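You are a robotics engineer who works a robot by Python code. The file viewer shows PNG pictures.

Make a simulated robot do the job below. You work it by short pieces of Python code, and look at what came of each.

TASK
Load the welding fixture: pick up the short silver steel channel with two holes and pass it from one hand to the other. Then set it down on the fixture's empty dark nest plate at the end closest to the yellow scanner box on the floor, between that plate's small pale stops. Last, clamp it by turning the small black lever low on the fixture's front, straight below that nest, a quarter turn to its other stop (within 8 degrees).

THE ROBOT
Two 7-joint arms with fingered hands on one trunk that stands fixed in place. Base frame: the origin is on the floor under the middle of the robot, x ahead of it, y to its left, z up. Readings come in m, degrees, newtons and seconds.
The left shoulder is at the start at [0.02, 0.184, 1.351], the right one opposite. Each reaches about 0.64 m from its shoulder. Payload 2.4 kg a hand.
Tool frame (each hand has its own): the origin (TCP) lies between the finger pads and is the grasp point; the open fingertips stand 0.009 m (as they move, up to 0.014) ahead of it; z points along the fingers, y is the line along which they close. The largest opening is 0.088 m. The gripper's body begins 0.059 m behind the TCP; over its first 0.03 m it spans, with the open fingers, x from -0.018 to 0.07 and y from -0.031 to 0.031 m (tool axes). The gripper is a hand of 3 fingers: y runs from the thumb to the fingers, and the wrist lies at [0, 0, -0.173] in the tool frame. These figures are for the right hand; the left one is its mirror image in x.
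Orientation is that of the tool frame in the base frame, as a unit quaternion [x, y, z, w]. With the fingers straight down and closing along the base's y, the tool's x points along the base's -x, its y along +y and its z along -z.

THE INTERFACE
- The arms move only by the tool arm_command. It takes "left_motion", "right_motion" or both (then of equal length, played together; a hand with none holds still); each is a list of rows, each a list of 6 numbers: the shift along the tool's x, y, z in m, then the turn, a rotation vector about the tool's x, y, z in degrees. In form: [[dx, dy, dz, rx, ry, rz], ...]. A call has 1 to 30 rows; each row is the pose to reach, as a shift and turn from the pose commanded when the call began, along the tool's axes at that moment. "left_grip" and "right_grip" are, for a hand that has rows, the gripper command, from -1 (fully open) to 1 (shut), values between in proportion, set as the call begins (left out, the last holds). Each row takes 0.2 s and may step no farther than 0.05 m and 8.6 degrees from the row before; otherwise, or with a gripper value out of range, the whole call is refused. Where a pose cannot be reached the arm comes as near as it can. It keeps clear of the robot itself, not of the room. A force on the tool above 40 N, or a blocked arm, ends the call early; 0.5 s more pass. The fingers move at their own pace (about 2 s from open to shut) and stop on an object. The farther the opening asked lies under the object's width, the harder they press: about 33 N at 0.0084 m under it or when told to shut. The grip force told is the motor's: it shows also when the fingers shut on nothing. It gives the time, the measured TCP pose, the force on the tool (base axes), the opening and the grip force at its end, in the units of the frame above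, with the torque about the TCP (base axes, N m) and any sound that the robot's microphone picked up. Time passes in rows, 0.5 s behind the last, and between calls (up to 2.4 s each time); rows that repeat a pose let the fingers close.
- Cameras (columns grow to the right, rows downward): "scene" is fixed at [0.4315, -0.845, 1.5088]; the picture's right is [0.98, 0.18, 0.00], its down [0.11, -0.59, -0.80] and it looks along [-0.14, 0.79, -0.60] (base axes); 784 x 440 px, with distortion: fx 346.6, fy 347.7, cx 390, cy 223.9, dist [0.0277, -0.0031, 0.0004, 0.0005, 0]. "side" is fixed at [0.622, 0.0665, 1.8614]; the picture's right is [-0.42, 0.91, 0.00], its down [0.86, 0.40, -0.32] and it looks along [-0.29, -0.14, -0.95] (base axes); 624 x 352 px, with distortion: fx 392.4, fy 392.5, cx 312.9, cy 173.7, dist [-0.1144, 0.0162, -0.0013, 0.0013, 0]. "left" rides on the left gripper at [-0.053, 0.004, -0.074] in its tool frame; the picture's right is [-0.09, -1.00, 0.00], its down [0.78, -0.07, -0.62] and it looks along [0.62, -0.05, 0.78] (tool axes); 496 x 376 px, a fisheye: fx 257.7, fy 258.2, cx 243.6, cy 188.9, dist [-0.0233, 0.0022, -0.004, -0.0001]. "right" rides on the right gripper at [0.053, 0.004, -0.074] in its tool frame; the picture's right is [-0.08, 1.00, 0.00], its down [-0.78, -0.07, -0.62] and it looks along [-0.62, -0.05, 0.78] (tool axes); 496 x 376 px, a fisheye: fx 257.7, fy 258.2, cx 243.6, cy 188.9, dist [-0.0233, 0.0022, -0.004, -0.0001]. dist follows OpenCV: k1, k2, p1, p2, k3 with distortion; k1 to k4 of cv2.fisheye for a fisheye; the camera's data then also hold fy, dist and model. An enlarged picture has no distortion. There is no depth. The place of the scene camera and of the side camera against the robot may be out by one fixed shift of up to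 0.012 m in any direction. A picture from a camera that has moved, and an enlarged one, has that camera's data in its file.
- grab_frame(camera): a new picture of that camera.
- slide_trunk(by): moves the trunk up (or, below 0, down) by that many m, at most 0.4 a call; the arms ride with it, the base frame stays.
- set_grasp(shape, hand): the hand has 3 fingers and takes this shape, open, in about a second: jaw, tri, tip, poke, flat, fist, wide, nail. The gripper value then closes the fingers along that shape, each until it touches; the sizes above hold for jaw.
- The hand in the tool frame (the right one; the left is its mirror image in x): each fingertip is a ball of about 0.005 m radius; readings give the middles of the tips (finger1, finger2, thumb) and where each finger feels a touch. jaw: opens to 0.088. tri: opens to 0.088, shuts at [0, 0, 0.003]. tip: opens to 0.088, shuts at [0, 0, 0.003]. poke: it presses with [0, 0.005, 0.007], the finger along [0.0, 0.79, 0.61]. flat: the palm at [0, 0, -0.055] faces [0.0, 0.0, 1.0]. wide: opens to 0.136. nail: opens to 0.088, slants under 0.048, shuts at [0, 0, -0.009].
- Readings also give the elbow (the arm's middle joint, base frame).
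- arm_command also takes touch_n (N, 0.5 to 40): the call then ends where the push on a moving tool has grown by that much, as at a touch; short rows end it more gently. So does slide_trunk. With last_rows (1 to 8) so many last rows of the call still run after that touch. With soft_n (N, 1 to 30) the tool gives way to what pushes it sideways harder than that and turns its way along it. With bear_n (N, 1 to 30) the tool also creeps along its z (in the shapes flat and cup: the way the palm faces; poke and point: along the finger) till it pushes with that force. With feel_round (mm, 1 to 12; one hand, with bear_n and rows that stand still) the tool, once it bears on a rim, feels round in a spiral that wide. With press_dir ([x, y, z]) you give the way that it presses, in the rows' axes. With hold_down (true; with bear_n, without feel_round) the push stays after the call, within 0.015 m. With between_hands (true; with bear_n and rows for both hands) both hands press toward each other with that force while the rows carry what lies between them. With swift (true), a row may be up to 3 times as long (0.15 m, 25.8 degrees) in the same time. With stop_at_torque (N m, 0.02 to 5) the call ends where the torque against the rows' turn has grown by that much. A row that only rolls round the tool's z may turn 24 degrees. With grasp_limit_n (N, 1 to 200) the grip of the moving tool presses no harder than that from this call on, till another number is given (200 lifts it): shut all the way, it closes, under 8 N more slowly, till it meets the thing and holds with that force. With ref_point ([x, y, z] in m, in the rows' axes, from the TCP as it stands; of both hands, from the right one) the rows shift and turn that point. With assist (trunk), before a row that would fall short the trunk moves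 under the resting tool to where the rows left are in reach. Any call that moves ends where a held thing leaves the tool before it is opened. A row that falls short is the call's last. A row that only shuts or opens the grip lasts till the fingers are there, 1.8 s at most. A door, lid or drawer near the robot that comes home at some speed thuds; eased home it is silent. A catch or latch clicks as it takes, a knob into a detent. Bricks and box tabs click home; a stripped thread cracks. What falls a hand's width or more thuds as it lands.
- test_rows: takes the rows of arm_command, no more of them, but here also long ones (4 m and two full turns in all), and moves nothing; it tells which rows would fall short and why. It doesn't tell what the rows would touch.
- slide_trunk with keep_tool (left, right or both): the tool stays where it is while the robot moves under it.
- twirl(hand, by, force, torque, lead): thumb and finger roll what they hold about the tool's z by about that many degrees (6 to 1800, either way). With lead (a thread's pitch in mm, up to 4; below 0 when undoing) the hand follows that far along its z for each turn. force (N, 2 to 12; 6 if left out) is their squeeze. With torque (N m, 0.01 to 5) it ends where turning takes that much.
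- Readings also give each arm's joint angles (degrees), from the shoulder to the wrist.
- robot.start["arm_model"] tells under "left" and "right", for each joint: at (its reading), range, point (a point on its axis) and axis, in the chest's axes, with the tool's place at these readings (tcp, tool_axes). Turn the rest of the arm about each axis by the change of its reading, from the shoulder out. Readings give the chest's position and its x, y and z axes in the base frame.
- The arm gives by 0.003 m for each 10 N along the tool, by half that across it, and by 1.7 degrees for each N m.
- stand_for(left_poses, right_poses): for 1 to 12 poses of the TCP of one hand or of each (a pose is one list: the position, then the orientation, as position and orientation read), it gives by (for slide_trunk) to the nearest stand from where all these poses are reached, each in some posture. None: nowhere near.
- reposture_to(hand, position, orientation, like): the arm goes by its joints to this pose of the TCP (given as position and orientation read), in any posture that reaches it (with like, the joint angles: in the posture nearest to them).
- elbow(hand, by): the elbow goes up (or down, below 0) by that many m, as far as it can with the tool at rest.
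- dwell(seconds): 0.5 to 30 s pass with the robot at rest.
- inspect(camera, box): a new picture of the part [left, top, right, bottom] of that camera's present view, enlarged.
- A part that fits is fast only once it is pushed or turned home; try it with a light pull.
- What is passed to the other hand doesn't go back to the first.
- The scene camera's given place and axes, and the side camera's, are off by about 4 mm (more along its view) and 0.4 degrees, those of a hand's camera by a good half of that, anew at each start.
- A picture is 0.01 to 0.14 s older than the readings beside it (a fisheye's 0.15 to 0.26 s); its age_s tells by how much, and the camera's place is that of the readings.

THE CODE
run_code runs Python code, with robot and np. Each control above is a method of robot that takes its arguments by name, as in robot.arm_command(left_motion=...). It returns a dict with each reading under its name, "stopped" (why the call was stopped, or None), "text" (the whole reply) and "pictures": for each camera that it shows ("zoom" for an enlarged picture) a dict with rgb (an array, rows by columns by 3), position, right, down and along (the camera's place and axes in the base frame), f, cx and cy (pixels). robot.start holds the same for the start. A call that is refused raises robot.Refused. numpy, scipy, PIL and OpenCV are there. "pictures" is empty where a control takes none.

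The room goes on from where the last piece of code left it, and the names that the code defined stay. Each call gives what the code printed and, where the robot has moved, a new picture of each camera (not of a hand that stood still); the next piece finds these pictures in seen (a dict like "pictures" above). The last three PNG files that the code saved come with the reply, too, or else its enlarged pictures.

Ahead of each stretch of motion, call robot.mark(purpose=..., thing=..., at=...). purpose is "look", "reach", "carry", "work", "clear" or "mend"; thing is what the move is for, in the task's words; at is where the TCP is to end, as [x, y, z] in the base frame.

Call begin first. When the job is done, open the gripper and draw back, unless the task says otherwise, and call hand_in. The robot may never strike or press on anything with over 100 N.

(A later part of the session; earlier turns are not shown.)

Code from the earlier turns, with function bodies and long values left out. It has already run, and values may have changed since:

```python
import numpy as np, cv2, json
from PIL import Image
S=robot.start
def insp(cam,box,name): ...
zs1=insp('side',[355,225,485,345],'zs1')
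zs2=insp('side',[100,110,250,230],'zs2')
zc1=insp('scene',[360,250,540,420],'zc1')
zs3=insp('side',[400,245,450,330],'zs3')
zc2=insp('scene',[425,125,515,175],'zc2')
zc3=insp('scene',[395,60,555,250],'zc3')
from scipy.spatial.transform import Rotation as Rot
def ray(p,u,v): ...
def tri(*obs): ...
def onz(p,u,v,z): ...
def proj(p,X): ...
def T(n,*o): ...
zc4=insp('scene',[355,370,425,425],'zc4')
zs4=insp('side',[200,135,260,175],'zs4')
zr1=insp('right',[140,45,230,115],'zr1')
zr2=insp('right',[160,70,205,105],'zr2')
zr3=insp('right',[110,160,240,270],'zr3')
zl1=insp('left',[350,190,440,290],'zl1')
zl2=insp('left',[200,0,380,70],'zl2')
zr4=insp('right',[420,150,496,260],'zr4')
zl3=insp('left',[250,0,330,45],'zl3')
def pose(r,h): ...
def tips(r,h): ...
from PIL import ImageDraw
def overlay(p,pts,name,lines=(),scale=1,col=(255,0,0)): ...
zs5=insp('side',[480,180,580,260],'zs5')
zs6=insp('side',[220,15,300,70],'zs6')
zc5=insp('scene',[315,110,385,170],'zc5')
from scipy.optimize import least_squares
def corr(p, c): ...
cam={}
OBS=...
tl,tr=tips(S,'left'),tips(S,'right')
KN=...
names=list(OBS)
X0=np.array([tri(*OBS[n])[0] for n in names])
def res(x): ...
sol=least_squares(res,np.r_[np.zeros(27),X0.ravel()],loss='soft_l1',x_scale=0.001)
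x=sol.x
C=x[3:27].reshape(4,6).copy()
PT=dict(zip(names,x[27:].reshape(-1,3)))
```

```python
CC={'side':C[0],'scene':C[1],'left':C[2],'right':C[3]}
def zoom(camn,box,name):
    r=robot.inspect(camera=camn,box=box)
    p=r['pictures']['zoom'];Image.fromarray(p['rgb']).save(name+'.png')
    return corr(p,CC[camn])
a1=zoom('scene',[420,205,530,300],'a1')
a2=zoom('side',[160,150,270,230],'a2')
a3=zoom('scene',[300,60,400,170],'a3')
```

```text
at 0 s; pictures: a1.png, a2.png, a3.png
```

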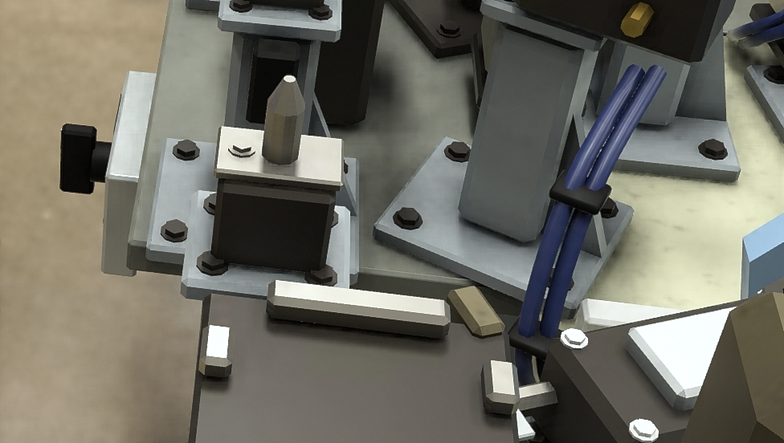

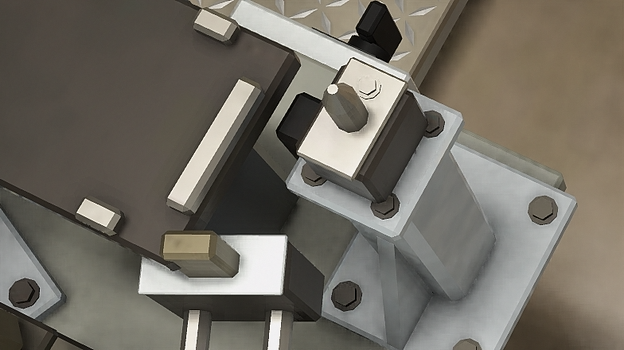

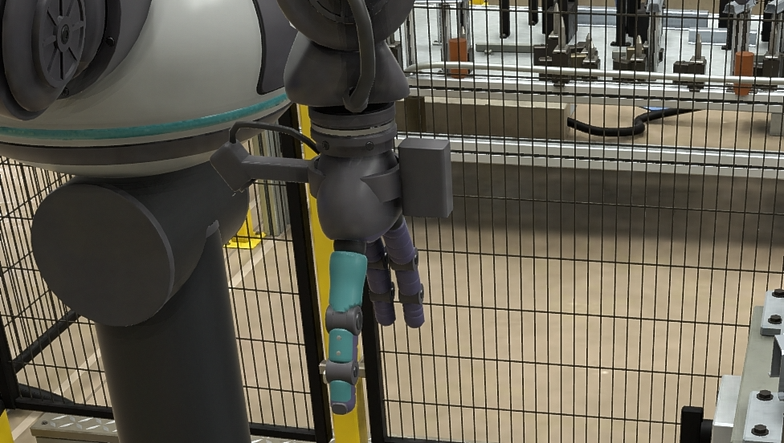

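```python
czs6=corr(zs6,CC['side']);czs2=corr(zs2,CC['side']);czc1=corr(zc1,CC['scene']);czs1=corr(zs1,CC['side']);czc3=corr(zc3,CC['scene']);czc2=corr(zc2,CC['scene'])
T('pin A+ tip',(a1,289,78),(a2,333,89))
T('pin block top corner n-',(a1,216,170),(a2,351,59))
T('pin block top corner f+',(a1,342,139),(a2,357,180))
T('clamp A+ finger top',(a1,475,310),(a2,188,244))
T('pin A- tip',(czc1,368,351),(czs2,128,45))
T('clamp A- finger top',(czc1,548,245),(czs2,84,144))
T('pin B- tip',(czs1,116,37),(czc3,345,268))
T('pin B+ tip',(czs1,556,224),(czc3,355,135))
T('clamp B- finger',(czs1,129,183),(czc2,582,278))
for uv in [(400,147),(446,149),(446,216),(452,212),(402,214),(210,160),(240,193),(233,143)]:
    o,d=ray(a3,*uv)
    for y in(-0.25,-0.2367):
        X=o+d*(y-o[1])/d[1];p,R=pose(S,'right');print(uv,R.inv().apply(X-p),end=' ')
    print()
T('box corner',(a3,446,149),(czs6,165,77));T('box corner',(a3,449,140),(czs6,209,97))
AM=S['arm_model']
def fk(h,q,full=False):
    m=AM[h];Rr=np.eye(3);t=np.zeros(3);pts=[]
    for i in range(7):
        a=np.array(m['axis'][i],float);a/=np.linalg.norm(a);p=np.array(m['point'][i])
        pts.append(Rr@p+t)
        Ri=Rot.from_rotvec(a*np.radians(q[i]-m['at'][i])).as_matrix()
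        t=t+Rr@(p-Ri@p);Rr=Rr@Ri
    tcp=Rr@np.array(m['tcp'])+t;Rt=Rr@np.array(m['tool_axes']).T
    return (tcp,Rt,np.array(pts)) if full else (tcp,Rt)
for h in('left','right'):
    for q in([0,0,0,2,0,0,0],[90,0,0,90,0,0,0]):
        t,R_,pts=fk(h,q,True);print(h,q,t,R_.T.round(2).tolist(),pts[3],pts[5])
```

```text
pin A+ tip [ 0.4491 -0.2353  1.0611] [0.0002 0.0002]
pin block top corner n- [ 0.4206 -0.2521  1.016 ] [0.0004 0.0004]
pin block top corner f+ [ 0.4782 -0.2166  1.0148] [0.0001 0.0001]
clamp A+ finger top [ 0.5422 -0.2912  0.9835] [0.0003 0.0003]
pin A- tip [ 0.4486 -0.5648  0.9997] [0.0002 0.0002]
clamp A- finger top [ 0.5438 -0.5109  1.0474] [0.0006 0.0006]
pin B- tip [0.4496 0.0852 0.9999] [0.0001 0.0001]
pin B+ tip [0.4489 0.4201 1.0517] [0.0003 0.0003]
clamp B- finger [0.5518 0.1347 1.0448] [0.0001 0.0001]
(400, 147) [-0.0246 -0.0133 -0.1021] (400, 147) [-0.0208 -0.     -0.098 ] 
(446, 149) [-0.045  -0.0134 -0.1023] (446, 149) [-0.0416 -0.0001 -0.0982] 
(446, 216) [-0.0436 -0.0134 -0.0732] (446, 216) [-0.0401 -0.0001 -0.0684] 
(452, 212) [-0.0464 -0.0134 -0.0752] (452, 212) [-0.043  -0.0001 -0.0704] 
(402, 214) [-0.0235 -0.0133 -0.0729] (402, 214) [-0.0196 -0.     -0.0681] 
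(210, 160) [ 0.0632 -0.0132 -0.0919] (210, 160) [ 0.069   0.0001 -0.0875] 
(240, 193) [ 0.0512 -0.0132 -0.078 ] (240, 193) [ 0.0567  0.0001 -0.0733] 
(233, 143) [ 0.0513 -0.0132 -0.0999] (233, 143) [ 0.0568  0.0001 -0.0957] 
box corner [ 0.2657 -0.2429  1.316 ] [0.0012 0.0012]
box corner [ 0.2646 -0.2294  1.3152] [0.0001 0.0001]
left [0, 0, 0, 2, 0, 0, 0] [ 0.0062  0.1843 -0.6334] [[0.0, 1.0, 0.0], [1.0, -0.0, -0.03], [-0.03, 0.0, -1.0]] [-0.0065  0.1843 -0.239 ] [ 0.0122  0.1843 -0.4605]
left [90, 0, 0, 90, 0, 0, 0] [ 0.2852  0.1843 -0.4197] [[-0.0, 1.0, 0.0], [1.0, 0.0, 0.0], [0.0, 0.0, -1.0]] [ 0.2589  0.1843 -0.026 ] [ 0.2853  0.1843 -0.2467]
right [0, 0, 0, 2, 0, 0, 0] [ 0.0061 -0.1844 -0.6336] [[-0.0, 1.0, -0.0], [1.0, 0.0, -0.03], [-0.03, -0.0, -1.0]] [-0.0064 -0.1844 -0.239 ] [ 0.0121 -0.1845 -0.4606]
right [90, 0, 0, 90, 0, 0, 0] [ 0.2852 -0.1844 -0.4198] [[-0.0, 1.0, -0.0], [1.0, 0.0, 0.0], [0.0, -0.0, -1.0]] [ 0.2589 -0.1844 -0.0259] [ 0.2851 -0.1845 -0.2467]
at 0 s; pictures: none, as the robot has not moved
```

```python
def ori(h,psi,tau,roll=0):
    ps,ta=np.radians([psi,tau])
    z=np.array([np.sin(ta)*np.cos(ps),np.sin(ta)*np.sin(ps),-np.cos(ta)])
    u=np.array([np.cos(ta)*np.cos(ps),np.cos(ta)*np.sin(ps),np.sin(ta)])
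    x=-u if h=='left' else u
    return Rot.from_matrix(np.stack([x,np.cross(z,x),z],1))*Rot.from_euler('z',roll,degrees=True)
def ik(h,p,R,cz,q0,w=1e-4):
    lo,hi=np.array(AM[h]['range']).T;q0=np.clip(q0,lo+.01,hi-.01)
    pt=np.array(p)-[0.0005,-0.0002,cz]
    def f(q):
        t,Rt=fk(h,q)
        return np.r_[(t-pt),0.2*Rot.from_matrix(Rt@R.as_matrix().T).as_rotvec(),w*(q-q0)*0.3]
    s=least_squares(f,q0,bounds=(lo,hi))
    return s.x,np.linalg.norm(s.fun[:6])
def path(h,keys,q0,n=12):
    q=np.array(q0,float)
    for (p0,a0,c0),(p1,a1_,c1) in zip(keys[:-1],keys[1:]):
        em=0
        for s in np.linspace(0,1,n+1)[1:]:
            p=np.array(p0)*(1-s)+np.array(p1)*s;a=np.array(a0)*(1-s)+np.array(a1_)*s;c=c0*(1-s)+c1*s
            q,e=ik(h,p,ori(h,*a),c,q);em=max(em,e)
        print(h,p1,a1_,c1,q.round(0),'err %.4f'%em,'elbow',(fk(h,q,True)[2][3]+[0,0,c1]).round(2))
    return q
cz=1.16
L=[([0.3619,0.309,1.2803],(0,0,0),1.3507),([0.3619,0.309,1.2803-1.3507+cz],(0,0,0),cz),([0.45,0.258,1.004],(14,45,0),cz),([0.45,0.258,1.1],(14,45,0),cz),([0.33,0.03,1.1],(-90,45,0),cz),([0.25,0.2,1.15],(-60,45,0),cz)]
path('left',L,S['left_joint angles'])
Rr=[([0.2233,-0.2367,1.2153],(180,0,0),1.3507),([0.2233,-0.2367,1.2153-1.3507+cz],(180,0,0),cz),([0.33,-0.03,1.1],(90,40,0),cz),([0.42,-0.25,1.12],(0,40,0),cz),([0.476,-0.368,1.06],(-83,40,0),cz),([0.476,-0.368,1.004],(-83,40,0),cz),([0.476,-0.368,1.08],(-83,40,0),cz),([0.25,-0.4,1.0],(-10,60,0),cz),([0.24,-0.4,0.615],(0,90,0),.85),([0.3,-0.4,0.615],(0,90,0),.85),([0.3,-0.4,0.615],(0,90,90),.85)]
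path('right',Rr,S['right_joint angles'])
```

```text
left [0.3619, 0.309, 1.0896] (0, 0, 0) 1.16 [142.  46.  31.  84. 125.  80. -74.] err 0.0000 elbow [0.14 0.35 1.28]
left [0.45, 0.258, 1.004] (14, 45, 0) 1.16 [126.  43.  30. 107.  50.  43.  10.] err 0.0000 elbow [0.18 0.34 1.25]
left [0.45, 0.258, 1.1] (14, 45, 0) 1.16 [143.  42.  31. 106.  74.  46. -11.] err 0.0000 elbow [0.15 0.33 1.3 ]
left [0.33, 0.03, 1.1] (-90, 45, 0) 1.16 [ 115.   43.   72.  107.  136.   48. -133.] err 0.0000 elbow [0.2  0.33 1.23]
left [0.25, 0.2, 1.15] (-60, 45, 0) 1.16 [ 141.   93.   73.  132.  124.   73. -104.] err 0.0000 elbow [0.03 0.42 1.17]
right [0.2233, -0.2367, 1.0246] (180, 0, 0) 1.16 [168.  22.  -6. 138. -38. -33. -67.] err 0.0000 elbow [ 0.09 -0.27  1.37]
right [0.33, -0.03, 1.1] (90, 40, 0) 1.16 [150.  11.  20. 105.  30. -44. -10.] err 0.0000 elbow [ 0.16 -0.22  1.35]
right [0.42, -0.25, 1.12] (0, 40, 0) 1.16 [158.  -0. -16. 109.  54. -17.  30.] err 0.0000 elbow [ 0.13 -0.19  1.37]
right [0.476, -0.368, 1.06] (-83, 40, 0) 1.16 [102.  -9. -67.  41.  31. -64. 154.] err 0.0000 elbow [ 0.26 -0.17  1.2 ]
right [0.476, -0.368, 1.004] (-83, 40, 0) 1.16 [ 95.  -9. -66.  41.  32. -58. 158.] err 0.0000 elbow [ 0.26 -0.17  1.17]
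right [0.476, -0.368, 1.08] (-83, 40, 0) 1.16 [104.  -8. -67.  39.  31. -67. 153.] err 0.0000 elbow [ 0.26 -0.18  1.21]
right [0.25, -0.4, 1.0] (-10, 60, 0) 1.16 [147.  36. -56. 137. -55.  70.  94.] err 0.0000 elbow [ 0.13 -0.34  1.3 ]
right [0.24, -0.4, 0.615] (0, 90, 0) 0.85 [136.  87. -37. 105. -86.  82.  77.] err 0.0000 elbow [ 0.03 -0.42  0.83]
right [0.3, -0.4, 0.615] (0, 90, 0) 0.85 [147.  95. -28. 100. -88.  62.  76.] err 0.0000 elbow [ 0.02 -0.42  0.81]
right [0.3, -0.4, 0.615] (0, 90, 90) 0.85 [146.  95. -28. 100. -88.  61. 166.] err 0.0000 elbow [ 0.02 -0.42  0.81]
at 0 s; pictures: none, as the robot has not moved
```

```python
from scipy.spatial.transform import Slerp
from scipy.interpolate import PchipInterpolator
ST=dict(S)
def upd(r,show=True):
    global ST
    ST.update({k:v for k,v in r.items() if k not in('pictures',)})
    if show: print(r['text'])
    return r
def rel(h,poses,base=None):
    p0,R0=base or pose(ST,h)
    return [list(map(float,np.r_[R0.inv().apply(np.array(p)-p0),np.degrees((R0.inv()*R).as_rotvec())])) for p,R in poses]
def ease(n):
    s=np.arange(1,n+1)/n
    return 0.6*(3*s*s-2*s**3)+0.4*s
def curve(h,keys,n,ts=None):
    # keys: list of (pos,(psi,tau,roll)); first is the present pose
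    K=np.array([np.r_[p,a] for p,a in keys],float)
    if ts is None:
        d=[max(np.linalg.norm(b[:3]-a[:3])/0.04,np.degrees((ori(h,*a[3:]).inv()*ori(h,*b[3:])).magnitude())/7,1e-3) for a,b in zip(K[:-1],K[1:])]
        ts=np.r_[0,np.cumsum(d)]/np.sum(d)
    V=PchipInterpolator(ts,K)(ease(n))
    return [(v[:3],ori(h,*v[3:])) for v in V]
def steps(rows):
    r=np.array([[0]*6]+rows,float)
    Rs=Rot.from_rotvec(np.radians(r[:,3:]))
    return np.linalg.norm(np.diff(r[:,:3],axis=0),axis=1).max().round(4),np.degrees((Rs[:-1].inv()*Rs[1:]).magnitude()).max().round(2)
def grip(gap): return float(np.clip(1-2*gap/0.088,-1,1))
ch_c=(PT['h1']+PT['h2'])/2; ch_psi=np.degrees(np.arctan2(*(PT['h2']-PT['h1'])[[1,0]]))
ax=np.array([np.cos(np.radians(ch_psi)),np.sin(np.radians(ch_psi)),0])
gL=ch_c-0.034*ax; gL[2]=1.007
print(ch_c,ch_psi,gL)
robot.mark(purpose='reach',thing='short silver steel channel',at=gL.tolist())
r=upd(robot.slide_trunk(by=-0.19))
RL=ori('left',ch_psi,45); preL=gL-0.065*RL.apply([0,0,1])
rows=rel('left',curve('left',[(pose(ST,'left')[0],(0,0,0)),(preL,(ch_psi,45,0))],8))
print(preL,steps(rows))
print(robot.test_rows(left_motion=rows+rel('left',[(gL,RL)]))['text'])
```

```text
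[0.4789 0.2653 1.0207] 13.859229470520066 [0.4459 0.2572 1.007 ]
clock: 2.9
left_position: [0.3623, 0.3093, 1.0914]
left_orientation: [-0.001, 1.0, 0.0, 0.0]
left_contact_force: [0.2, -0.2, -0.1]
left_moment: [-0.01, 0.02, 0.01]
left_finger_gap: 0.088
left_grasp_force: 0.1
left_shape: jaw
left_fingertips: [[-0.0083, 0.049, 0.0028], [0.0083, 0.0491, 0.0028], [-0.0007, -0.0499, 0.0033]]
left_joint angles: [142.8, 46.4, 30.6, 83.7, 125.4, 80.4, -74.2]
left_elbow: [0.1446, 0.3481, 1.286]
right_position: [0.2244, -0.2351, 1.0253]
right_orientation: [-0.001, 1.0, 0.0, -0.001]
right_contact_force: [-0.1, 0.0, -0.6]
right_moment: [0.0, -0.01, 0.04]
right_finger_gap: 0.0879
right_grasp_force: 0.0
right_shape: jaw
right_fingertips: [[0.008, 0.0493, 0.0038], [-0.0079, 0.0493, 0.0038], [-0.0004, -0.0499, 0.0033]]
right_joint angles: [167.9, 21.4, -5.7, 138.1, -38.0, -32.8, -67.3]
right_elbow: [0.0905, -0.2743, 1.3704]
trunk travel left (down, up): [-0.374, 0.456]
chest position: [0.0003, 0.0002, 1.1618]
chest axes: [[1.0, 0.0, -0.0003], [0.0, 1.0, -0.0001], [0.0003, 0.0001, 1.0]]
[0.4012 0.2462 1.053 ] (np.float64(0.0134), np.float64(7.54))
every row is in reach
left fingertips at the last pose, as now bent (base frame): [[0.441, 0.306, 1.01], [0.43, 0.303, 0.999], [0.459, 0.209, 1.004]]
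at 3 s; pictures: scene, right, left, side
```

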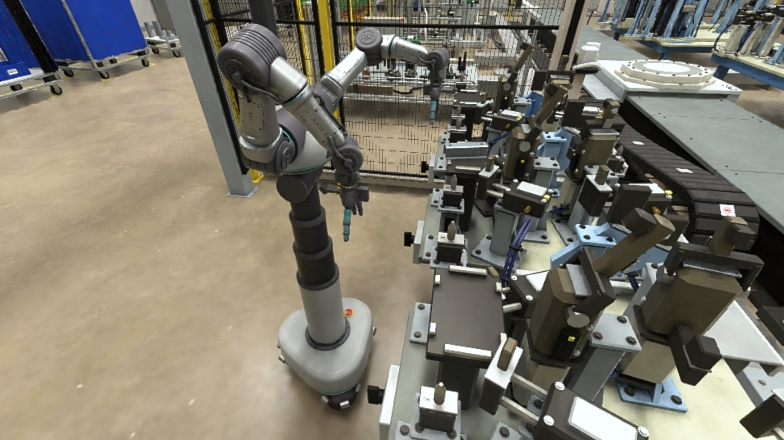

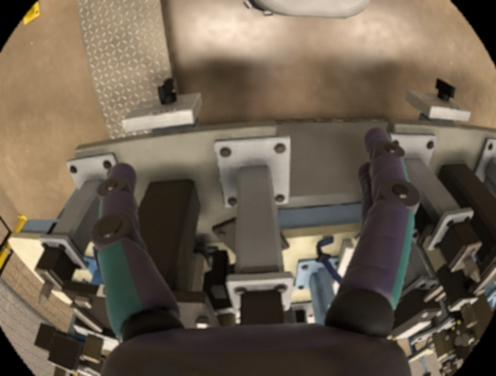

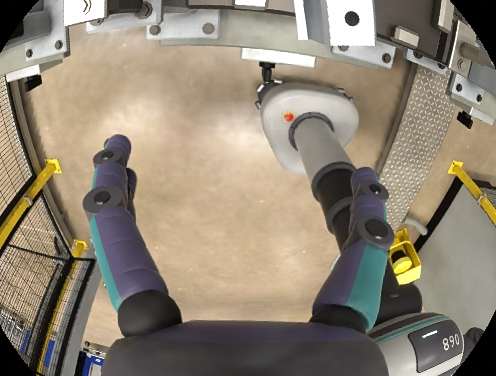

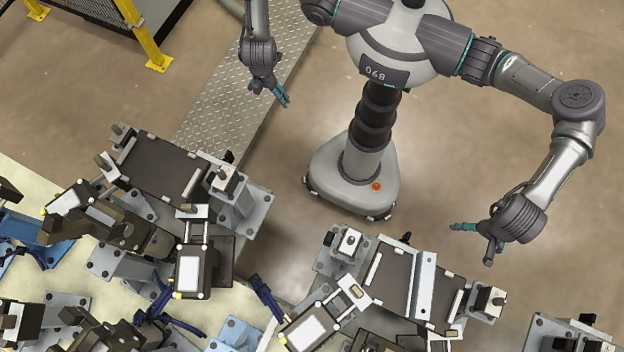

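```python
b1=zoom('right',[135,65,205,135],'b1')
r=upd(robot.arm_command(left_motion=rows,left_grip=grip(0.066)))
def chan_lines(c,Rc):
    # c: centre of the channel's underside; Rc: x along its length, z up
    L=[];prof=[(-.025,0),(-.0175,.003),(-.0175,.037),(-.0145,.04),(.0145,.04),(.0175,.037),(.0175,.003),(.025,0)]
    f=lambda x,y,z:c+Rc.apply([x,y,z])
    for y,z in prof: L.append((f(-.07,y,z),f(.07,y,z)))
    for x in(-.07,.07):
        for a,b in zip(prof[:-1],prof[1:]): L.append((f(x,*a),f(x,*b)))
    return [f(-.0533,0,.04),f(.0533,0,.04)],L
pts,L=chan_lines(np.r_[ch_c[:2],0.9805],Rot.from_euler('z',ch_psi,degrees=True))
pl=r['pictures']['left']
overlay(pl,pts,'ov',L,scale=2)
```

```text
clock: 5.0
left_position: [0.4006, 0.2452, 1.0517]
left_orientation: [-0.109, 0.917, 0.046, 0.381]
left_contact_force: [-0.4, 0.5, 0.6]
left_moment: [-0.01, 0.02, -0.02]
left_finger_gap: 0.0634
left_grasp_force: 0.1
left_shape: jaw
left_fingertips: [[-0.008, 0.0376, 0.0032], [0.0077, 0.0374, 0.003], [0.0, -0.0385, 0.0029]]
left_joint angles: [145.1, 43.7, 22.9, 123.8, 54.8, 47.8, 12.0]
left_elbow: [0.1422, 0.3407, 1.295]
right_position: [0.2243, -0.2352, 1.0249]
right_orientation: [-0.001, 1.0, 0.0, -0.001]
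right_contact_force: [0.4, -0.8, -0.1]
right_moment: [0.02, -0.04, 0.0]
right_finger_gap: 0.0879
right_grasp_force: 0.2
right_shape: jaw
right_fingertips: [[0.008, 0.0493, 0.0038], [-0.0079, 0.0493, 0.0038], [-0.0004, -0.0499, 0.0033]]
right_joint angles: [167.9, 21.4, -5.7, 138.1, -38.1, -32.7, -67.3]
right_elbow: [0.0905, -0.2743, 1.3704]
left joints allow a turn about the tool's z of: [330.0, -180.0]
trunk travel left (down, up): [-0.374, 0.456]
chest position: [0.0002, 0.0001, 1.1617]
chest axes: [[1.0, 0.0, -0.0002], [0.0, 1.0, 0.0], [0.0002, 0.0, 1.0]]
Traceback (most recent call last):
  File "code15", line 13, in <module>
    pl=r['pictures']['left']
       ~~~~~~~~~~~~~^^^^^^^^
KeyError: 'left'
at 5 s; pictures: scene, left, side, b1.png
```

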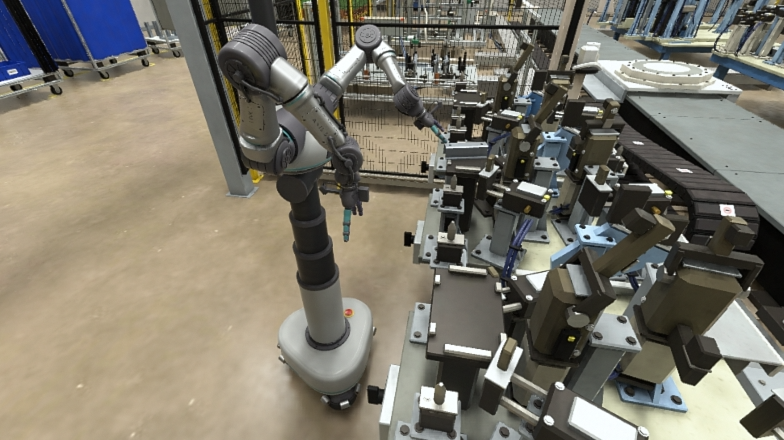

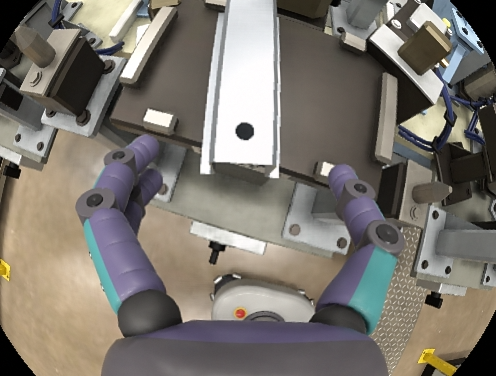

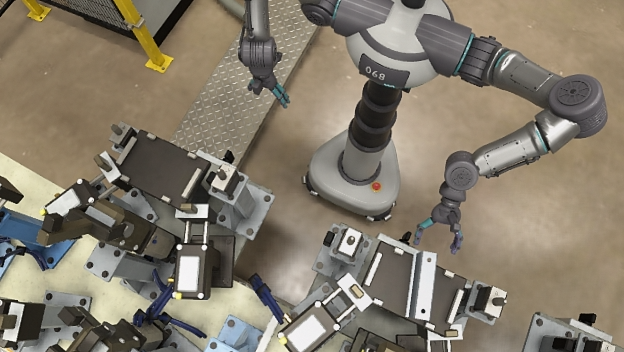

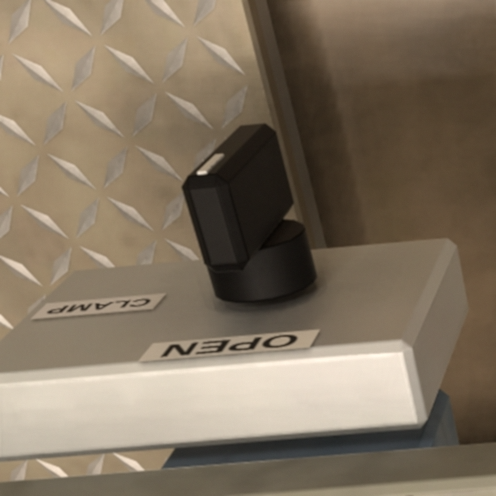

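```python
pl=seen['left']
overlay(pl,pts,'ov',L,scale=2)
print(onz(pl,244.5,131,1.0205),PT['h1'])
print(tri((pl,244.5,131),(corr(zs3,CC['side']),325,61),(czc2,218.5,177)))
```

```text
[0.4294 0.251  1.0205] [0.4271 0.2525 1.0207]
(array([0.4278, 0.2515, 1.0215]), [np.float64(0.0012964412771765584), np.float64(0.001034711452468744), np.float64(0.0009608449370569953)])
at 5 s; pictures: ov.png
```

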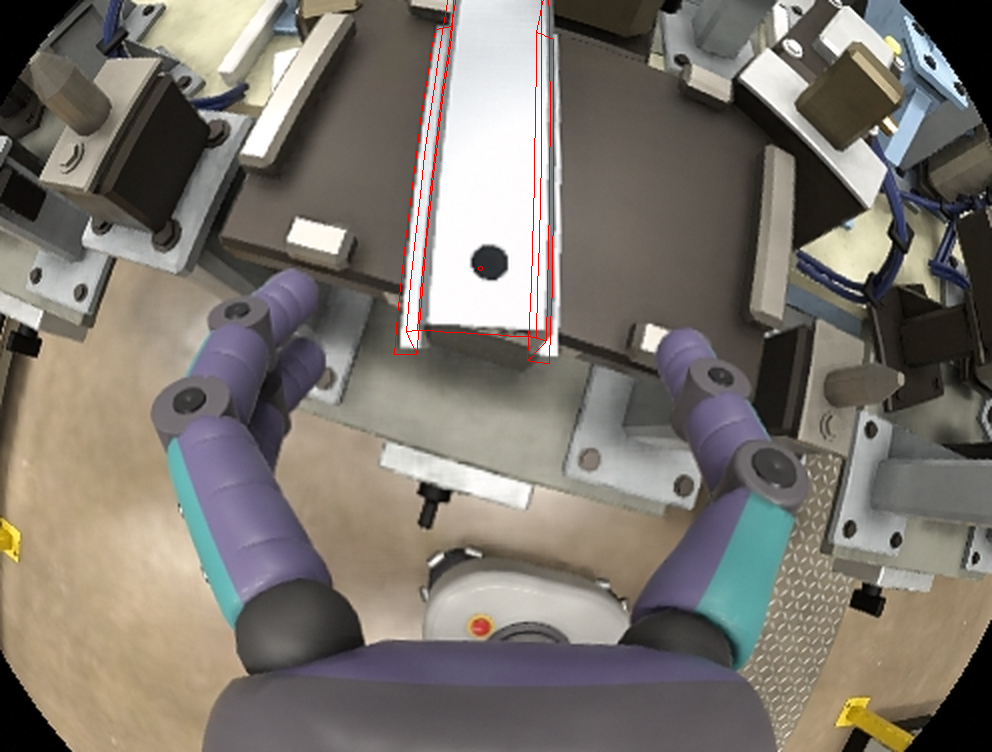

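```python
ch_c2=ch_c+[0.001,-0.001,0]
gL=ch_c2-0.031*ax; gL[2]=1.005
robot.mark(purpose='reach',thing='short silver steel channel',at=gL.tolist())
p0=pose(ST,'left')[0]
rows=rel('left',[(p0+(gL-p0)*s,RL) for s in ease(6)])
r=upd(robot.arm_command(left_motion=rows,left_grip=grip(0.056)),False)
print(r['stopped'],r['left_position'],r['left_contact_force'],r['left_finger_gap'])
if not r['stopped'] and np.linalg.norm(r['left_contact_force'])<4:
    r=upd(robot.arm_command(left_motion=[[0]*6],left_grip=1))
```

```text
None [0.4503, 0.2574, 1.0052] [0.4, 0.0, -0.6] 0.0544
clock: 9.1
left_position: [0.4495, 0.2575, 1.0053]
left_orientation: [-0.113, 0.917, 0.048, 0.38]
left_contact_force: [0.3, 0.3, 0.5]
left_mean force: [0.09, 0.16, 0.09]
left_moment: [0.0, 0.02, -0.01]
left_finger_gap: 0.0304
left_grasp_force: 33.0
left_shape: jaw
left_fingertips: [[-0.0079, 0.0194, 0.0027], [0.0075, 0.019, 0.003], [-0.0004, -0.0197, 0.0019]]
left_touch: [[-0.0075, 0.0166, 0.0035], [0.0083, 0.0166, 0.0028], [-0.0004, -0.0184, 0.0023]]
left_joint angles: [128.9, 39.1, 25.7, 107.3, 49.3, 40.7, 14.3]
left_elbow: [0.1864, 0.3261, 1.2653]
right_position: [0.2239, -0.2357, 1.0234]
right_orientation: [-0.001, 1.0, 0.0, -0.001]
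right_contact_force: [-0.1, -0.6, -0.1]
right_mean force: [-0.02, 0.0, 0.06]
right_moment: [-0.01, 0.01, -0.01]
right_finger_gap: 0.0879
right_grasp_force: 0.0
right_shape: jaw
right_fingertips: [[0.008, 0.0493, 0.0038], [-0.0079, 0.0493, 0.0038], [-0.0004, -0.0499, 0.0033]]
right_joint angles: [167.9, 21.3, -5.9, 138.3, -38.2, -32.6, -67.2]
right_elbow: [0.0905, -0.2743, 1.3704]
left joints allow a turn about the tool's z of: [340.0, -190.0]
trunk travel left (down, up): [-0.374, 0.456]
chest position: [0.0003, 0.0002, 1.1617]
chest axes: [[1.0, 0.0, -0.0003], [0.0, 1.0, -0.0001], [0.0003, 0.0001, 1.0]]
at 9 s; pictures: scene, left, side
```

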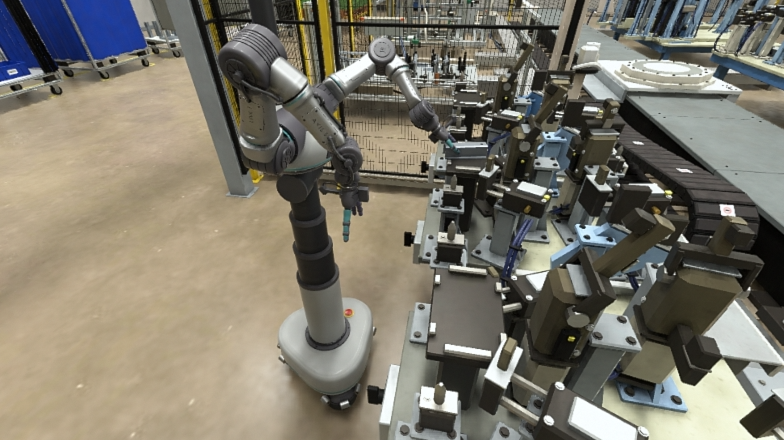

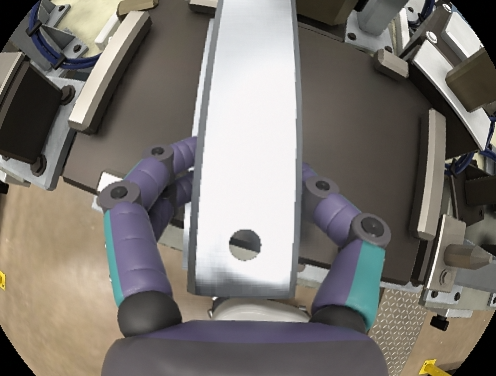

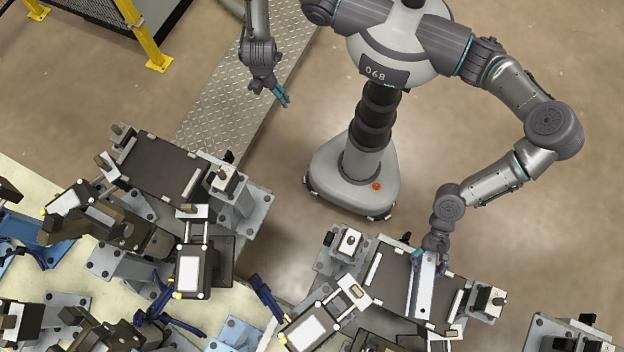

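```python
pg_left=seen['left']; Lgrasp=pose(ST,'left')
HC=np.array([0.33,0.0,1.10]); hL=HC+[0,0.031,0]; hR=HC+[0,-0.031,0]
TR=42
RRh=ori('right',90,TR); preR=hR-0.06*RRh.apply([0,0,1])
pL=pose(ST,'left')[0]; pR=pose(ST,'right')[0]
kl=[(pL,(ch_psi,45,0)),(pL+[-0.005,0,0.055],(ch_psi,45,0)),([0.39,0.17,1.10],(-35,45,0)),(hL,(-90,45,0))]
kr=[(pR,(180,0,0)),(preR,(90,TR,0))]
cl=curve('left',kl,24);cr=curve('right',kr,24)
print(steps(rel('left',cl)),steps(rel('right',cr)))
print(robot.test_rows(left_motion=rel('left',cl+[cl[-1]]),right_motion=rel('right',cr+[(hR,RRh)]))['text'])
pn=np.array([0.476,-0.367,1.005])
seq=cr[3::4]+[(hR,RRh)]+curve('right',[(hR,(90,TR,0)),([0.38,-0.22,1.13],(10,TR,0)),(pn+[0,0,0.07],(-83,TR,0))],14)+[(pn,ori('right',-83,TR))]
print(robot.test_rows(right_motion=rel('right',seq))['text'])
```

```text
(np.float64(0.0198), np.float64(7.92)) (np.float64(0.0125), np.float64(5.37))
every row is in reach
left fingertips at the last pose, as now bent (base frame): [[0.349, 0.024, 1.105], [0.349, 0.035, 1.094], [0.31, 0.03, 1.1]]
right fingertips at the last pose, as now bent (base frame): [[0.379, -0.023, 1.104], [0.379, -0.035, 1.093], [0.28, -0.029, 1.099]]
right hand would fall short: row 15, 16, 17, 18 (row 15: joint 7 at its end (1 is at the shoulder); short by 0.002 m and 23.0 degrees; another posture of the arm reaches the last pose; with assist the robot looks for a place from which the rows are in reach)
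right fingertips at the last pose, as now bent (base frame): [[0.428, -0.382, 1.009], [0.427, -0.37, 0.998], [0.526, -0.364, 1.005]]
at 9 s; pictures: scene, side
```

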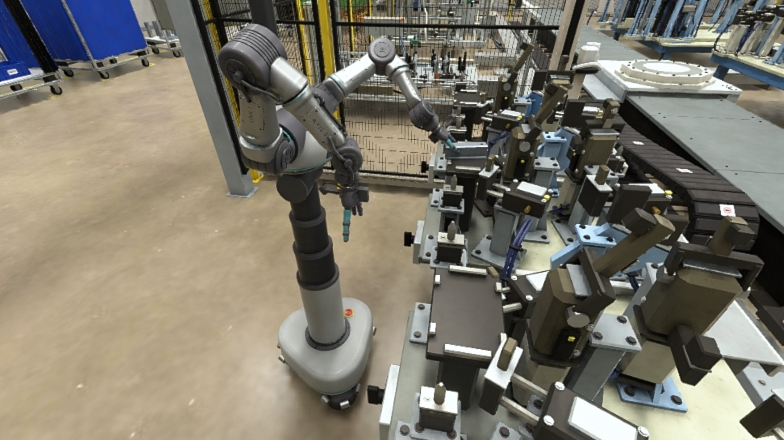

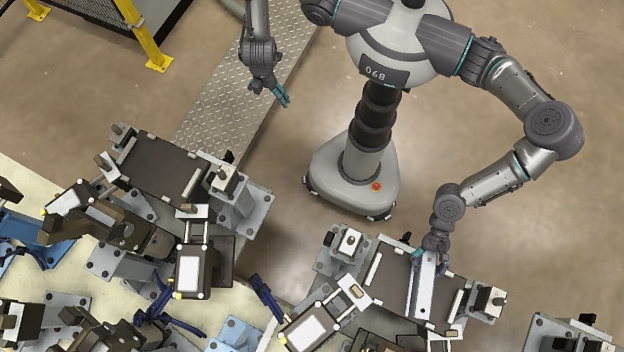

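```python
def sim(h,poses,q0,cz,show=True,every=1):
    q=np.array(q0,float);out=[]
    for i,(p,R) in enumerate(poses):
        q,e=ik(h,p,R,cz,q);out.append(q)
        if show and i%every==0: print(i,q.round(0),'%.4f'%e,(fk(h,q,True)[2][3]+[0,0,cz]).round(2))
    return np.array(out)
sim('right',seq,ST['right_joint angles'],1.1617)
# all postures at the nest
rng=np.random.default_rng(0);lo,hi=np.array(AM['right']['range']).T
def sols(h,p,R,cz,n=60):
    lo,hi=np.array(AM[h]['range']).T;o=[]
    for i in range(n):
        q,e=ik(h,p,R,cz,rng.uniform(lo,hi),w=1e-6)
        if e<1e-3:o.append(q)
    o=np.array(o);o=o[np.lexsort((o[:,2],o[:,5]>0))]
    for q in o[::2]: print(q.round(0),(fk(h,q,True)[2][3]+[0,0,cz]).round(2))
print('nest');sols('right',pn,ori('right',-83,TR),1.1617)
print('handover');sols('right',hR,RRh,1.1617)
```

```text
0 [165.  19.   0. 132. -28. -41. -61.] 0.0000 [ 0.1  -0.26  1.37]
1 [160.  17.   6. 120. -15. -53. -52.] 0.0000 [ 0.12 -0.25  1.37]
2 [156.  15.   9. 108.  -2. -63. -39.] 0.0000 [ 0.14 -0.24  1.36]
3 [154.  15.  11. 102.  11. -66. -26.] 0.0000 [ 0.14 -0.24  1.36]
4 [155.  15.  12. 101.  22. -62. -16.] 0.0000 [ 0.14 -0.24  1.36]
5 [157.  15.  13. 102.  29. -56. -10.] 0.0000 [ 0.13 -0.24  1.37]
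6 [149.  11.  19. 106.  33. -44. -14.] 0.0000 [ 0.16 -0.22  1.35]
7 [153.  13.  16. 109.  34. -41. -12.] 0.0000 [ 0.15 -0.23  1.36]
8 [157.  15.  12. 113.  37. -37.  -9.] 0.0000 [ 0.13 -0.24  1.37]
9 [163.  16.   6. 117.  39. -33.  -6.] 0.0000 [ 0.11 -0.25  1.37]
10 [167.  16.   1. 120.  43. -28.  -1.] 0.0000 [ 0.1  -0.25  1.38]
11 [170.  14.  -4. 122.  47. -22.   4.] 0.0000 [ 0.09 -0.24  1.39]
12 [170.   7. -10. 123.  60. -19.   5.] 0.0000 [ 0.09 -0.22  1.39]
13 [168.   1. -13. 121.  66. -14.  14.] 0.0000 [ 0.1  -0.19  1.39]
14 [161.  -9. -19. 117.  69. -14.  28.] 0.0000 [ 0.12 -0.16  1.38]
15 [150. -21. -31. 110.  67. -19.  51.] 0.0000 [ 0.15 -0.11  1.35]
16 [140. -23. -37. 100.  46. -21.  88.] 0.0001 [ 0.18 -0.11  1.32]
17 [129. -23. -44.  88.  31. -30. 117.] 0.0000 [ 0.21 -0.11  1.29]
18 [118. -21. -54.  73.  28. -41. 133.] 0.0000 [ 0.23 -0.12  1.26]
19 [110. -16. -60.  58.  26. -53. 146.] 0.0000 [ 0.25 -0.14  1.23]
20 [104.  -9. -63.  42.  24. -64. 156.] 0.0000 [ 0.25 -0.17  1.21]
21 [ 96.  -9. -62.  43.  25. -56. 161.] 0.0000 [ 0.26 -0.17  1.17]
nest
[  69.   -3. -146.   43.  110.  -84.  149.] [ 0.25 -0.19  1.1 ]
[ 87. -12. -87.  43.  53. -62. 153.] [ 0.26 -0.16  1.15]
[ 91. -11. -76.  43.  41. -59. 156.] [ 0.26 -0.16  1.16]
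[ 99.  -7. -51.  43.  12. -55. 166.] [ 0.26 -0.17  1.18]
[102.  -4. -39.  43.  -3. -55. 172.] [ 0.26 -0.18  1.19]
[ 107.   10.    2.   43.  -53.  -62. -171.] [ 0.25 -0.23  1.21]
[ 105.   17.   22.   43.  -74.  -70. -167.] [ 0.25 -0.25  1.2 ]
[  88.   29.   85.   43. -129.  -91. -172.] [ 0.24 -0.28  1.15]
[  97.   -9.  -60.   43. -157.   56.  -18.] [ 0.26 -0.17  1.18]
[  97.   -8.  -57.   43. -161.   56.  -16.] [ 0.26 -0.17  1.18]
[107.   9.  -0.  43. 130.  62.   8.] [ 0.25 -0.22  1.21]
[104.  20.  30.  43.  99.  72.  13.] [ 0.25 -0.25  1.2 ]
[102.  22.  39.  43.  91.  76.  13.] [ 0.25 -0.26  1.19]
[100.  24.  47.  43.  83.  79.  13.] [ 0.25 -0.26  1.18]
[93. 28. 71. 43. 63. 87. 11.] [ 0.24 -0.28  1.16]
[88. 29. 87. 43. 50. 91.  8.] [ 0.24 -0.28  1.15]
[ 75.  26. 122.  43.  20.  98.  -2.] [ 0.24 -0.27  1.12]
[ 69.  21. 147.  43.  -3.  99. -11.] [ 0.24 -0.25  1.1 ]
[ 69.  21. 147.  43.  -3.  99. -11.] [ 0.24 -0.25  1.1 ]
handover
[ -56.  141. -119.  106.  -36.  -45.   42.] [ 0.19 -0.32  1.26]
[ -61.  139. -112.  106.  -42.  -48.   47.] [ 0.2  -0.32  1.25]
[ -63.  138. -110.  106.  -44.  -49.   48.] [ 0.2  -0.32  1.24]
[152. -23. -10. 106.  73. -74. -39.] [ 0.15 -0.1   1.35]
[153. -18.  -6. 106.  69. -69. -37.] [ 0.15 -0.11  1.35]
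[144.  22.  30. 106.  12. -39.   3.] [ 0.17 -0.26  1.33]
[137.  31.  42. 106. -11. -39.  23.] [ 0.18 -0.29  1.31]
[123.  40.  63. 106. -38. -46.  44.] [ 0.19 -0.32  1.26]
[119.  41.  68. 106. -43. -48.  47.] [ 0.2  -0.32  1.25]
[113.  43.  76. 106. -49. -52.  52.] [ 0.2  -0.33  1.23]
[ 96.  43.  98. 106. -63. -63.  61.] [ 0.21 -0.33  1.19]
[ 83.  40. 115. 106. -72. -73.  65.] [ 0.22 -0.32  1.15]
[ -65.  138. -107.  106.  133.   51. -130.] [ 0.2  -0.33  1.24]
[ 152.  -22.  -10.  106. -108.   73.  141.] [ 0.15 -0.1   1.35]
[ 152.  -21.   -9.  106. -108.   73.  141.] [ 0.15 -0.1   1.35]
[ 153.   -9.    2.  106. -120.   60.  147.] [ 0.15 -0.15  1.36]
[ 126.   39.   59.  106.  146.   44. -139.] [ 0.19 -0.32  1.27]
[ 117.   42.   70.  106.  136.   49. -131.] [ 0.2  -0.32  1.24]
[ 102.   44.   90.  106.  122.   59. -122.] [ 0.21 -0.33  1.2 ]
[  69.   32.  135.  106.   97.   87. -112.] [ 0.22 -0.3   1.1 ]
at 9 s; pictures: none, as the robot has not moved
```

```python
cz=1.1617
q0=np.array(ST['right_joint angles'])
for guess in ([140,35,40,104,160,60,-140],[130,42,55,104,145,60,-130],[115,48,75,104,130,60,-120]):
    qh,e=ik('right',preR,RRh,cz,guess);print('pre',qh.round(0),e)
    for s in np.linspace(0,1,9):
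        t,Rt,pts_=fk('right',q0+(qh-q0)*s,True);print('  ',(t+[0,0,cz]).round(3),Rt[:,2].round(2),(pts_[5]+[0,0,cz]).round(2))
qh,e=ik('right',preR,RRh,cz,[130,42,55,104,145,60,-130])
Q=sim('right',seq[6:],qh,cz,every=2)
Rr=[([0.476,-0.368,1.004],(-83,42,0),cz),([0.476,-0.368,1.08],(-83,42,0),cz),([0.25,-0.4,1.0],(-10,60,0),cz),([0.24,-0.4,0.615],(0,90,0),.85),([0.3,-0.4,0.615],(0,90,0),.85),([0.3,-0.4,0.615],(0,90,90),.85)]
path('right',Rr,Q[-1])
```

```text
pre [ 140.   41.   48.  102.  161.   53. -151.] 4.79890347174022e-06
   [ 0.223 -0.236  1.025] [-0. -0. -1.] [ 0.22 -0.24  1.2 ]
   [ 0.272 -0.174  1.038] [ 0.17  0.29 -0.94] [ 0.24 -0.22  1.2 ]
   [ 0.326 -0.134  1.066] [ 0.39  0.45 -0.81] [ 0.26 -0.21  1.21]
   [ 0.373 -0.121  1.095] [ 0.57  0.46 -0.68] [ 0.27 -0.2   1.21]
   [ 0.405 -0.127  1.111] [ 0.68  0.37 -0.64] [ 0.29 -0.19  1.22]
   [ 0.415 -0.136  1.112] [ 0.66  0.28 -0.69] [ 0.3  -0.18  1.23]
   [ 0.401 -0.131  1.106] [ 0.52  0.29 -0.8 ] [ 0.31 -0.18  1.24]
   [ 0.369 -0.106  1.111] [ 0.28  0.44 -0.86] [ 0.32 -0.18  1.26]
   [ 0.329 -0.071  1.145] [ 0.    0.67 -0.74] [ 0.33 -0.19  1.27]
pre [ 130.   46.   63.  102.  148.   57. -140.] 5.087794315082733e-06
   [ 0.223 -0.236  1.025] [-0. -0. -1.] [ 0.22 -0.24  1.2 ]
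   [ 0.272 -0.167  1.036] [ 0.17  0.3  -0.94] [ 0.24 -0.22  1.2 ]
   [ 0.324 -0.118  1.064] [ 0.37  0.48 -0.79] [ 0.26 -0.2   1.2 ]
   [ 0.371 -0.098  1.094] [ 0.55  0.52 -0.65] [ 0.28 -0.19  1.21]
   [ 0.404 -0.099  1.113] [ 0.67  0.44 -0.6 ] [ 0.29 -0.18  1.22]
   [ 0.416 -0.107  1.115] [ 0.67  0.36 -0.65] [ 0.3  -0.17  1.23]
   [ 0.404 -0.107  1.11 ] [ 0.54  0.35 -0.77] [ 0.31 -0.17  1.24]
   [ 0.372 -0.093  1.114] [ 0.3   0.47 -0.83] [ 0.32 -0.17  1.26]
   [ 0.329 -0.071  1.145] [ 0.    0.67 -0.74] [ 0.33 -0.19  1.27]
pre [ 116.   49.   82.  102.  135.   64. -131.] 6.884706788824034e-06
   [ 0.223 -0.236  1.025] [-0. -0. -1.] [ 0.22 -0.24  1.2 ]
   [ 0.273 -0.157  1.033] [ 0.16  0.32 -0.93] [ 0.24 -0.21  1.19]
   [ 0.322 -0.098  1.061] [ 0.35  0.52 -0.78] [ 0.26 -0.19  1.2 ]
   [ 0.367 -0.068  1.093] [ 0.52  0.58 -0.62] [ 0.28 -0.17  1.2 ]
   [ 0.4   -0.065  1.115] [ 0.65  0.52 -0.56] [ 0.29 -0.16  1.21]
   [ 0.415 -0.073  1.12 ] [ 0.67  0.44 -0.61] [ 0.3  -0.15  1.22]
   [ 0.405 -0.08   1.115] [ 0.55  0.41 -0.73] [ 0.31 -0.15  1.24]
   [ 0.374 -0.077  1.118] [ 0.31  0.51 -0.81] [ 0.32 -0.16  1.26]
   [ 0.329 -0.071  1.145] [ 0.    0.67 -0.74] [ 0.33 -0.19  1.27]
0 [ 124.   39.   61.  106.  144.   45. -138.] 0.0000 [ 0.19 -0.32  1.26]
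2 [ 135.   47.   51.  113.  139.   39. -124.] 0.0000 [ 0.16 -0.34  1.28]
4 [155.  50.  32. 120. 128.  32. -99.] 0.0000 [ 0.11 -0.36  1.3 ]
6 [170.  37.  10. 123. 115.  21. -63.] 0.0000 [ 0.08 -0.33  1.35]
8 [166.  12.  -4. 117. 113.  13. -27.] 0.0000 [ 0.1  -0.24  1.38]
10 [151.   3.  -9. 100. 124.  25.  -9.] 0.0000 [ 0.16 -0.2   1.36]
12 [133.   3.  -9.  73. 135.  46.  -2.] 0.0000 [ 0.21 -0.2   1.31]
14 [115.   6.  -8.  42. 141.  66.  -2.] 0.0000 [ 0.25 -0.21  1.24]
right [0.476, -0.368, 1.08] (-83, 42, 0) 1.1617 [116.   6.  -8.  41. 141.  67.  -3.] err 0.0000 elbow [ 0.24 -0.21  1.24]
right [0.25, -0.4, 1.0] (-10, 60, 0) 1.1617 [ 101.   10.  -63.  136.  142. -109.  -51.] err 0.0000 elbow [ 0.25 -0.25  1.2 ]
right [0.24, -0.4, 0.615] (0, 90, 0) 0.85 [  88.   56.  -18.  105.  121. -115.  -92.] err 0.0000 elbow [ 0.15 -0.39  0.82]
right [0.3, -0.4, 0.615] (0, 90, 0) 0.85 [  93.   51.  -14.  100.  128. -105.  -89.] err 0.0000 elbow [ 0.17 -0.37  0.83]
right [0.3, -0.4, 0.615] (0, 90, 90) 0.85 [ 97.  65.  -5. 100. 115. -92.  -7.] err 0.0000 elbow [ 0.12 -0.4   0.84]
at 9 s; pictures: none, as the robot has not moved
```

```python
robot.mark(purpose='carry',thing='short silver steel channel',at=hL.tolist())
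pL=pose(ST,'left')[0];up=pL+[-0.008,-0.002,0.06]
r=upd(robot.arm_command(left_motion=rel('left',[(pL+(up-pL)*s,RL) for s in ease(6)])))
```

```text
clock: 10.7
left_position: [0.4419, 0.2564, 1.0661]
left_orientation: [-0.114, 0.918, 0.043, 0.379]
left_contact_force: [-0.5, 0.2, -2.7]
left_moment: [-0.03, 0.07, 0.0]
left_finger_gap: 0.0304
left_grasp_force: 33.1
left_shape: jaw
left_fingertips: [[-0.0079, 0.0194, 0.0027], [0.0075, 0.019, 0.003], [-0.0004, -0.0197, 0.0019]]
left_touch: [[-0.0081, 0.017, 0.0033], [0.0089, 0.0175, 0.0033], [0.0003, -0.0179, 0.0021]]
left_joint angles: [142.5, 38.5, 23.0, 110.0, 65.3, 40.0, 2.5]
left_elbow: [0.1573, 0.3247, 1.3019]
right_position: [0.2239, -0.2357, 1.0234]
right_orientation: [-0.001, 1.0, 0.0, -0.001]
right_contact_force: [-0.7, -0.5, -0.7]
right_moment: [-0.02, -0.01, -0.01]
right_finger_gap: 0.0879
right_grasp_force: 0.1
right_shape: jaw
right_fingertips: [[0.008, 0.0493, 0.0038], [-0.0079, 0.0493, 0.0038], [-0.0004, -0.0499, 0.0033]]
right_joint angles: [167.9, 21.3, -5.9, 138.3, -38.2, -32.6, -67.2]
right_elbow: [0.0905, -0.2743, 1.3704]
left joints allow a turn about the tool's z of: [350.0, -190.0]
trunk travel left (down, up): [-0.374, 0.456]
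chest position: [0.0003, 0.0002, 1.1617]
chest axes: [[1.0, 0.0, -0.0003], [0.0, 1.0, -0.0001], [0.0003, 0.0001, 1.0]]
at 11 s; pictures: scene, left, side
```

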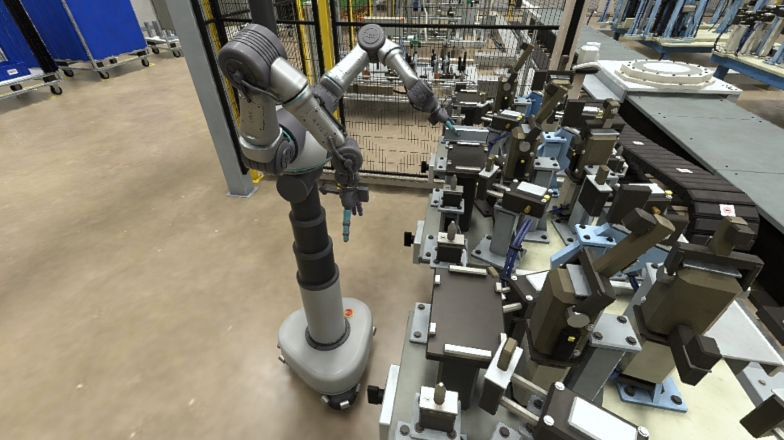

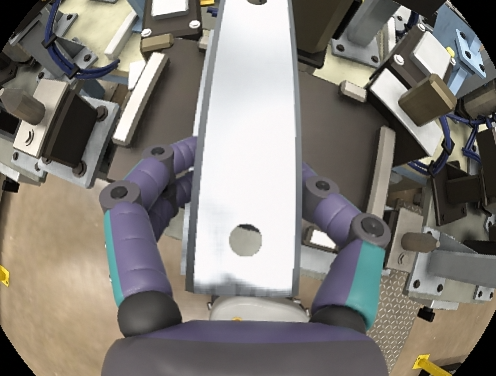

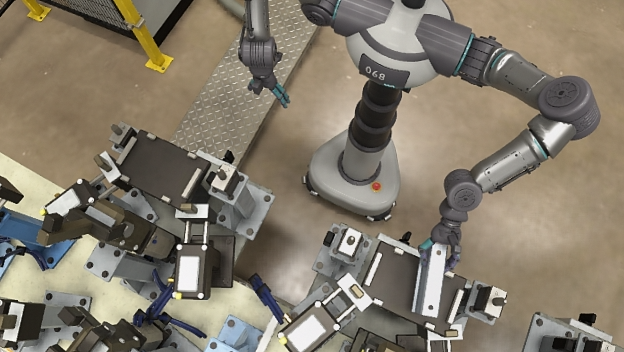

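```python
c1=zoom('scene',[430,110,500,150],'c1')
c2=zoom('side',[400,235,470,330],'c2')
c3=zoom('left',[160,0,340,310],'c3')
```

```text
at 11 s; pictures: c1.png, c2.png, c3.png
```

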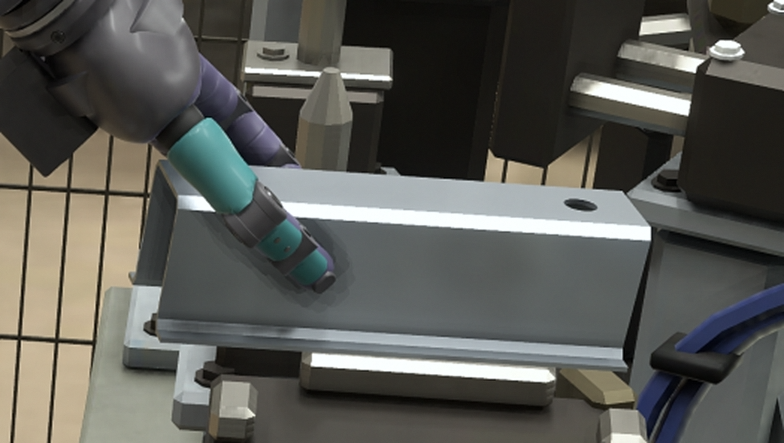

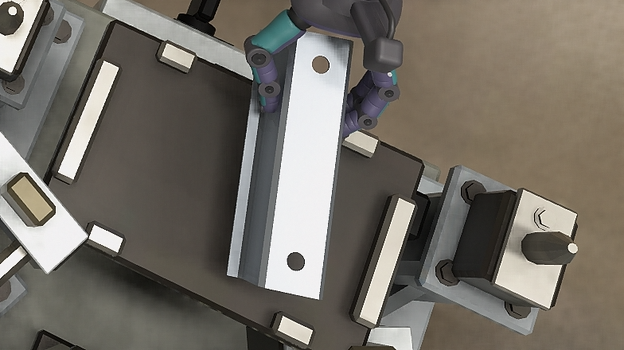

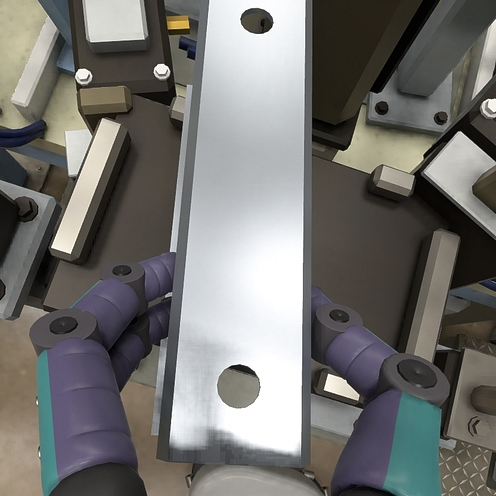

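```python
def fitch(obs,c0,R0):
    def f(x):
        R=Rot.from_rotvec(x[3:])*R0;r=[]
        for p,u,v,m in obs:
            o,d=ray(p,u,v);w=c0+x[:3]+R.apply(m)-o;r+=list(w-d*(w@d))
        return np.array(r)*1000
    s=least_squares(f,np.zeros(6),x_scale=[.001]*3+[.02]*3)
    R=Rot.from_rotvec(s.x[3:])*R0
    print('centre of underside',c0+s.x[:3],'yaw,pitch,roll',R.as_euler('ZYX',degrees=True).round(1),'res',np.linalg.norm(s.fun.reshape(-1,3),axis=1).round(1))
    return c0+s.x[:3],R
Hn,Hf=(-.0533,0,.04),(.0533,0,.04)
tc=lambda a,b:(a*.07,b*.0145,.04)
fl=lambda a,b:(a*.07,b*.025,.0015)
cc,Rc=fitch([(c1,580,205,Hf),(c1,646,226,tc(1,-1)),(c1,623,192,tc(1,1)),(c1,178,195,tc(-1,-1)),(c1,163,160,tc(-1,1)),(c1,159,340,fl(-1,-1)),(c1,628,370,fl(1,-1)),
 (c2,320.5,64,Hn),(c2,295.5,261,Hf),(c2,265,287,tc(1,-1)),(c2,319,299,tc(1,1)),(c2,227,275,fl(1,-1)),(c3,238.5,386,Hn),(c3,257,20,Hf)],np.array([.47,.265,1.04]),Rot.from_euler('z',14,degrees=True))
p,R=pose(ST,'left');inL=(R.inv().apply(cc-p),R.inv()*Rc)
print('TCP in channel',Rc.inv().apply(p-cc))
```

```text
centre of underside [0.4682 0.2616 1.0388] yaw,pitch,roll [14.   5.6 -0.7] res [0.2 1.3 0.6 0.3 1.1 0.8 0.8 1.  0.4 0.6 0.7 0.2 1.5 0.9]
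TCP in channel [-0.0293  0.001   0.0246]
at 11 s; pictures: none, as the robot has not moved
```

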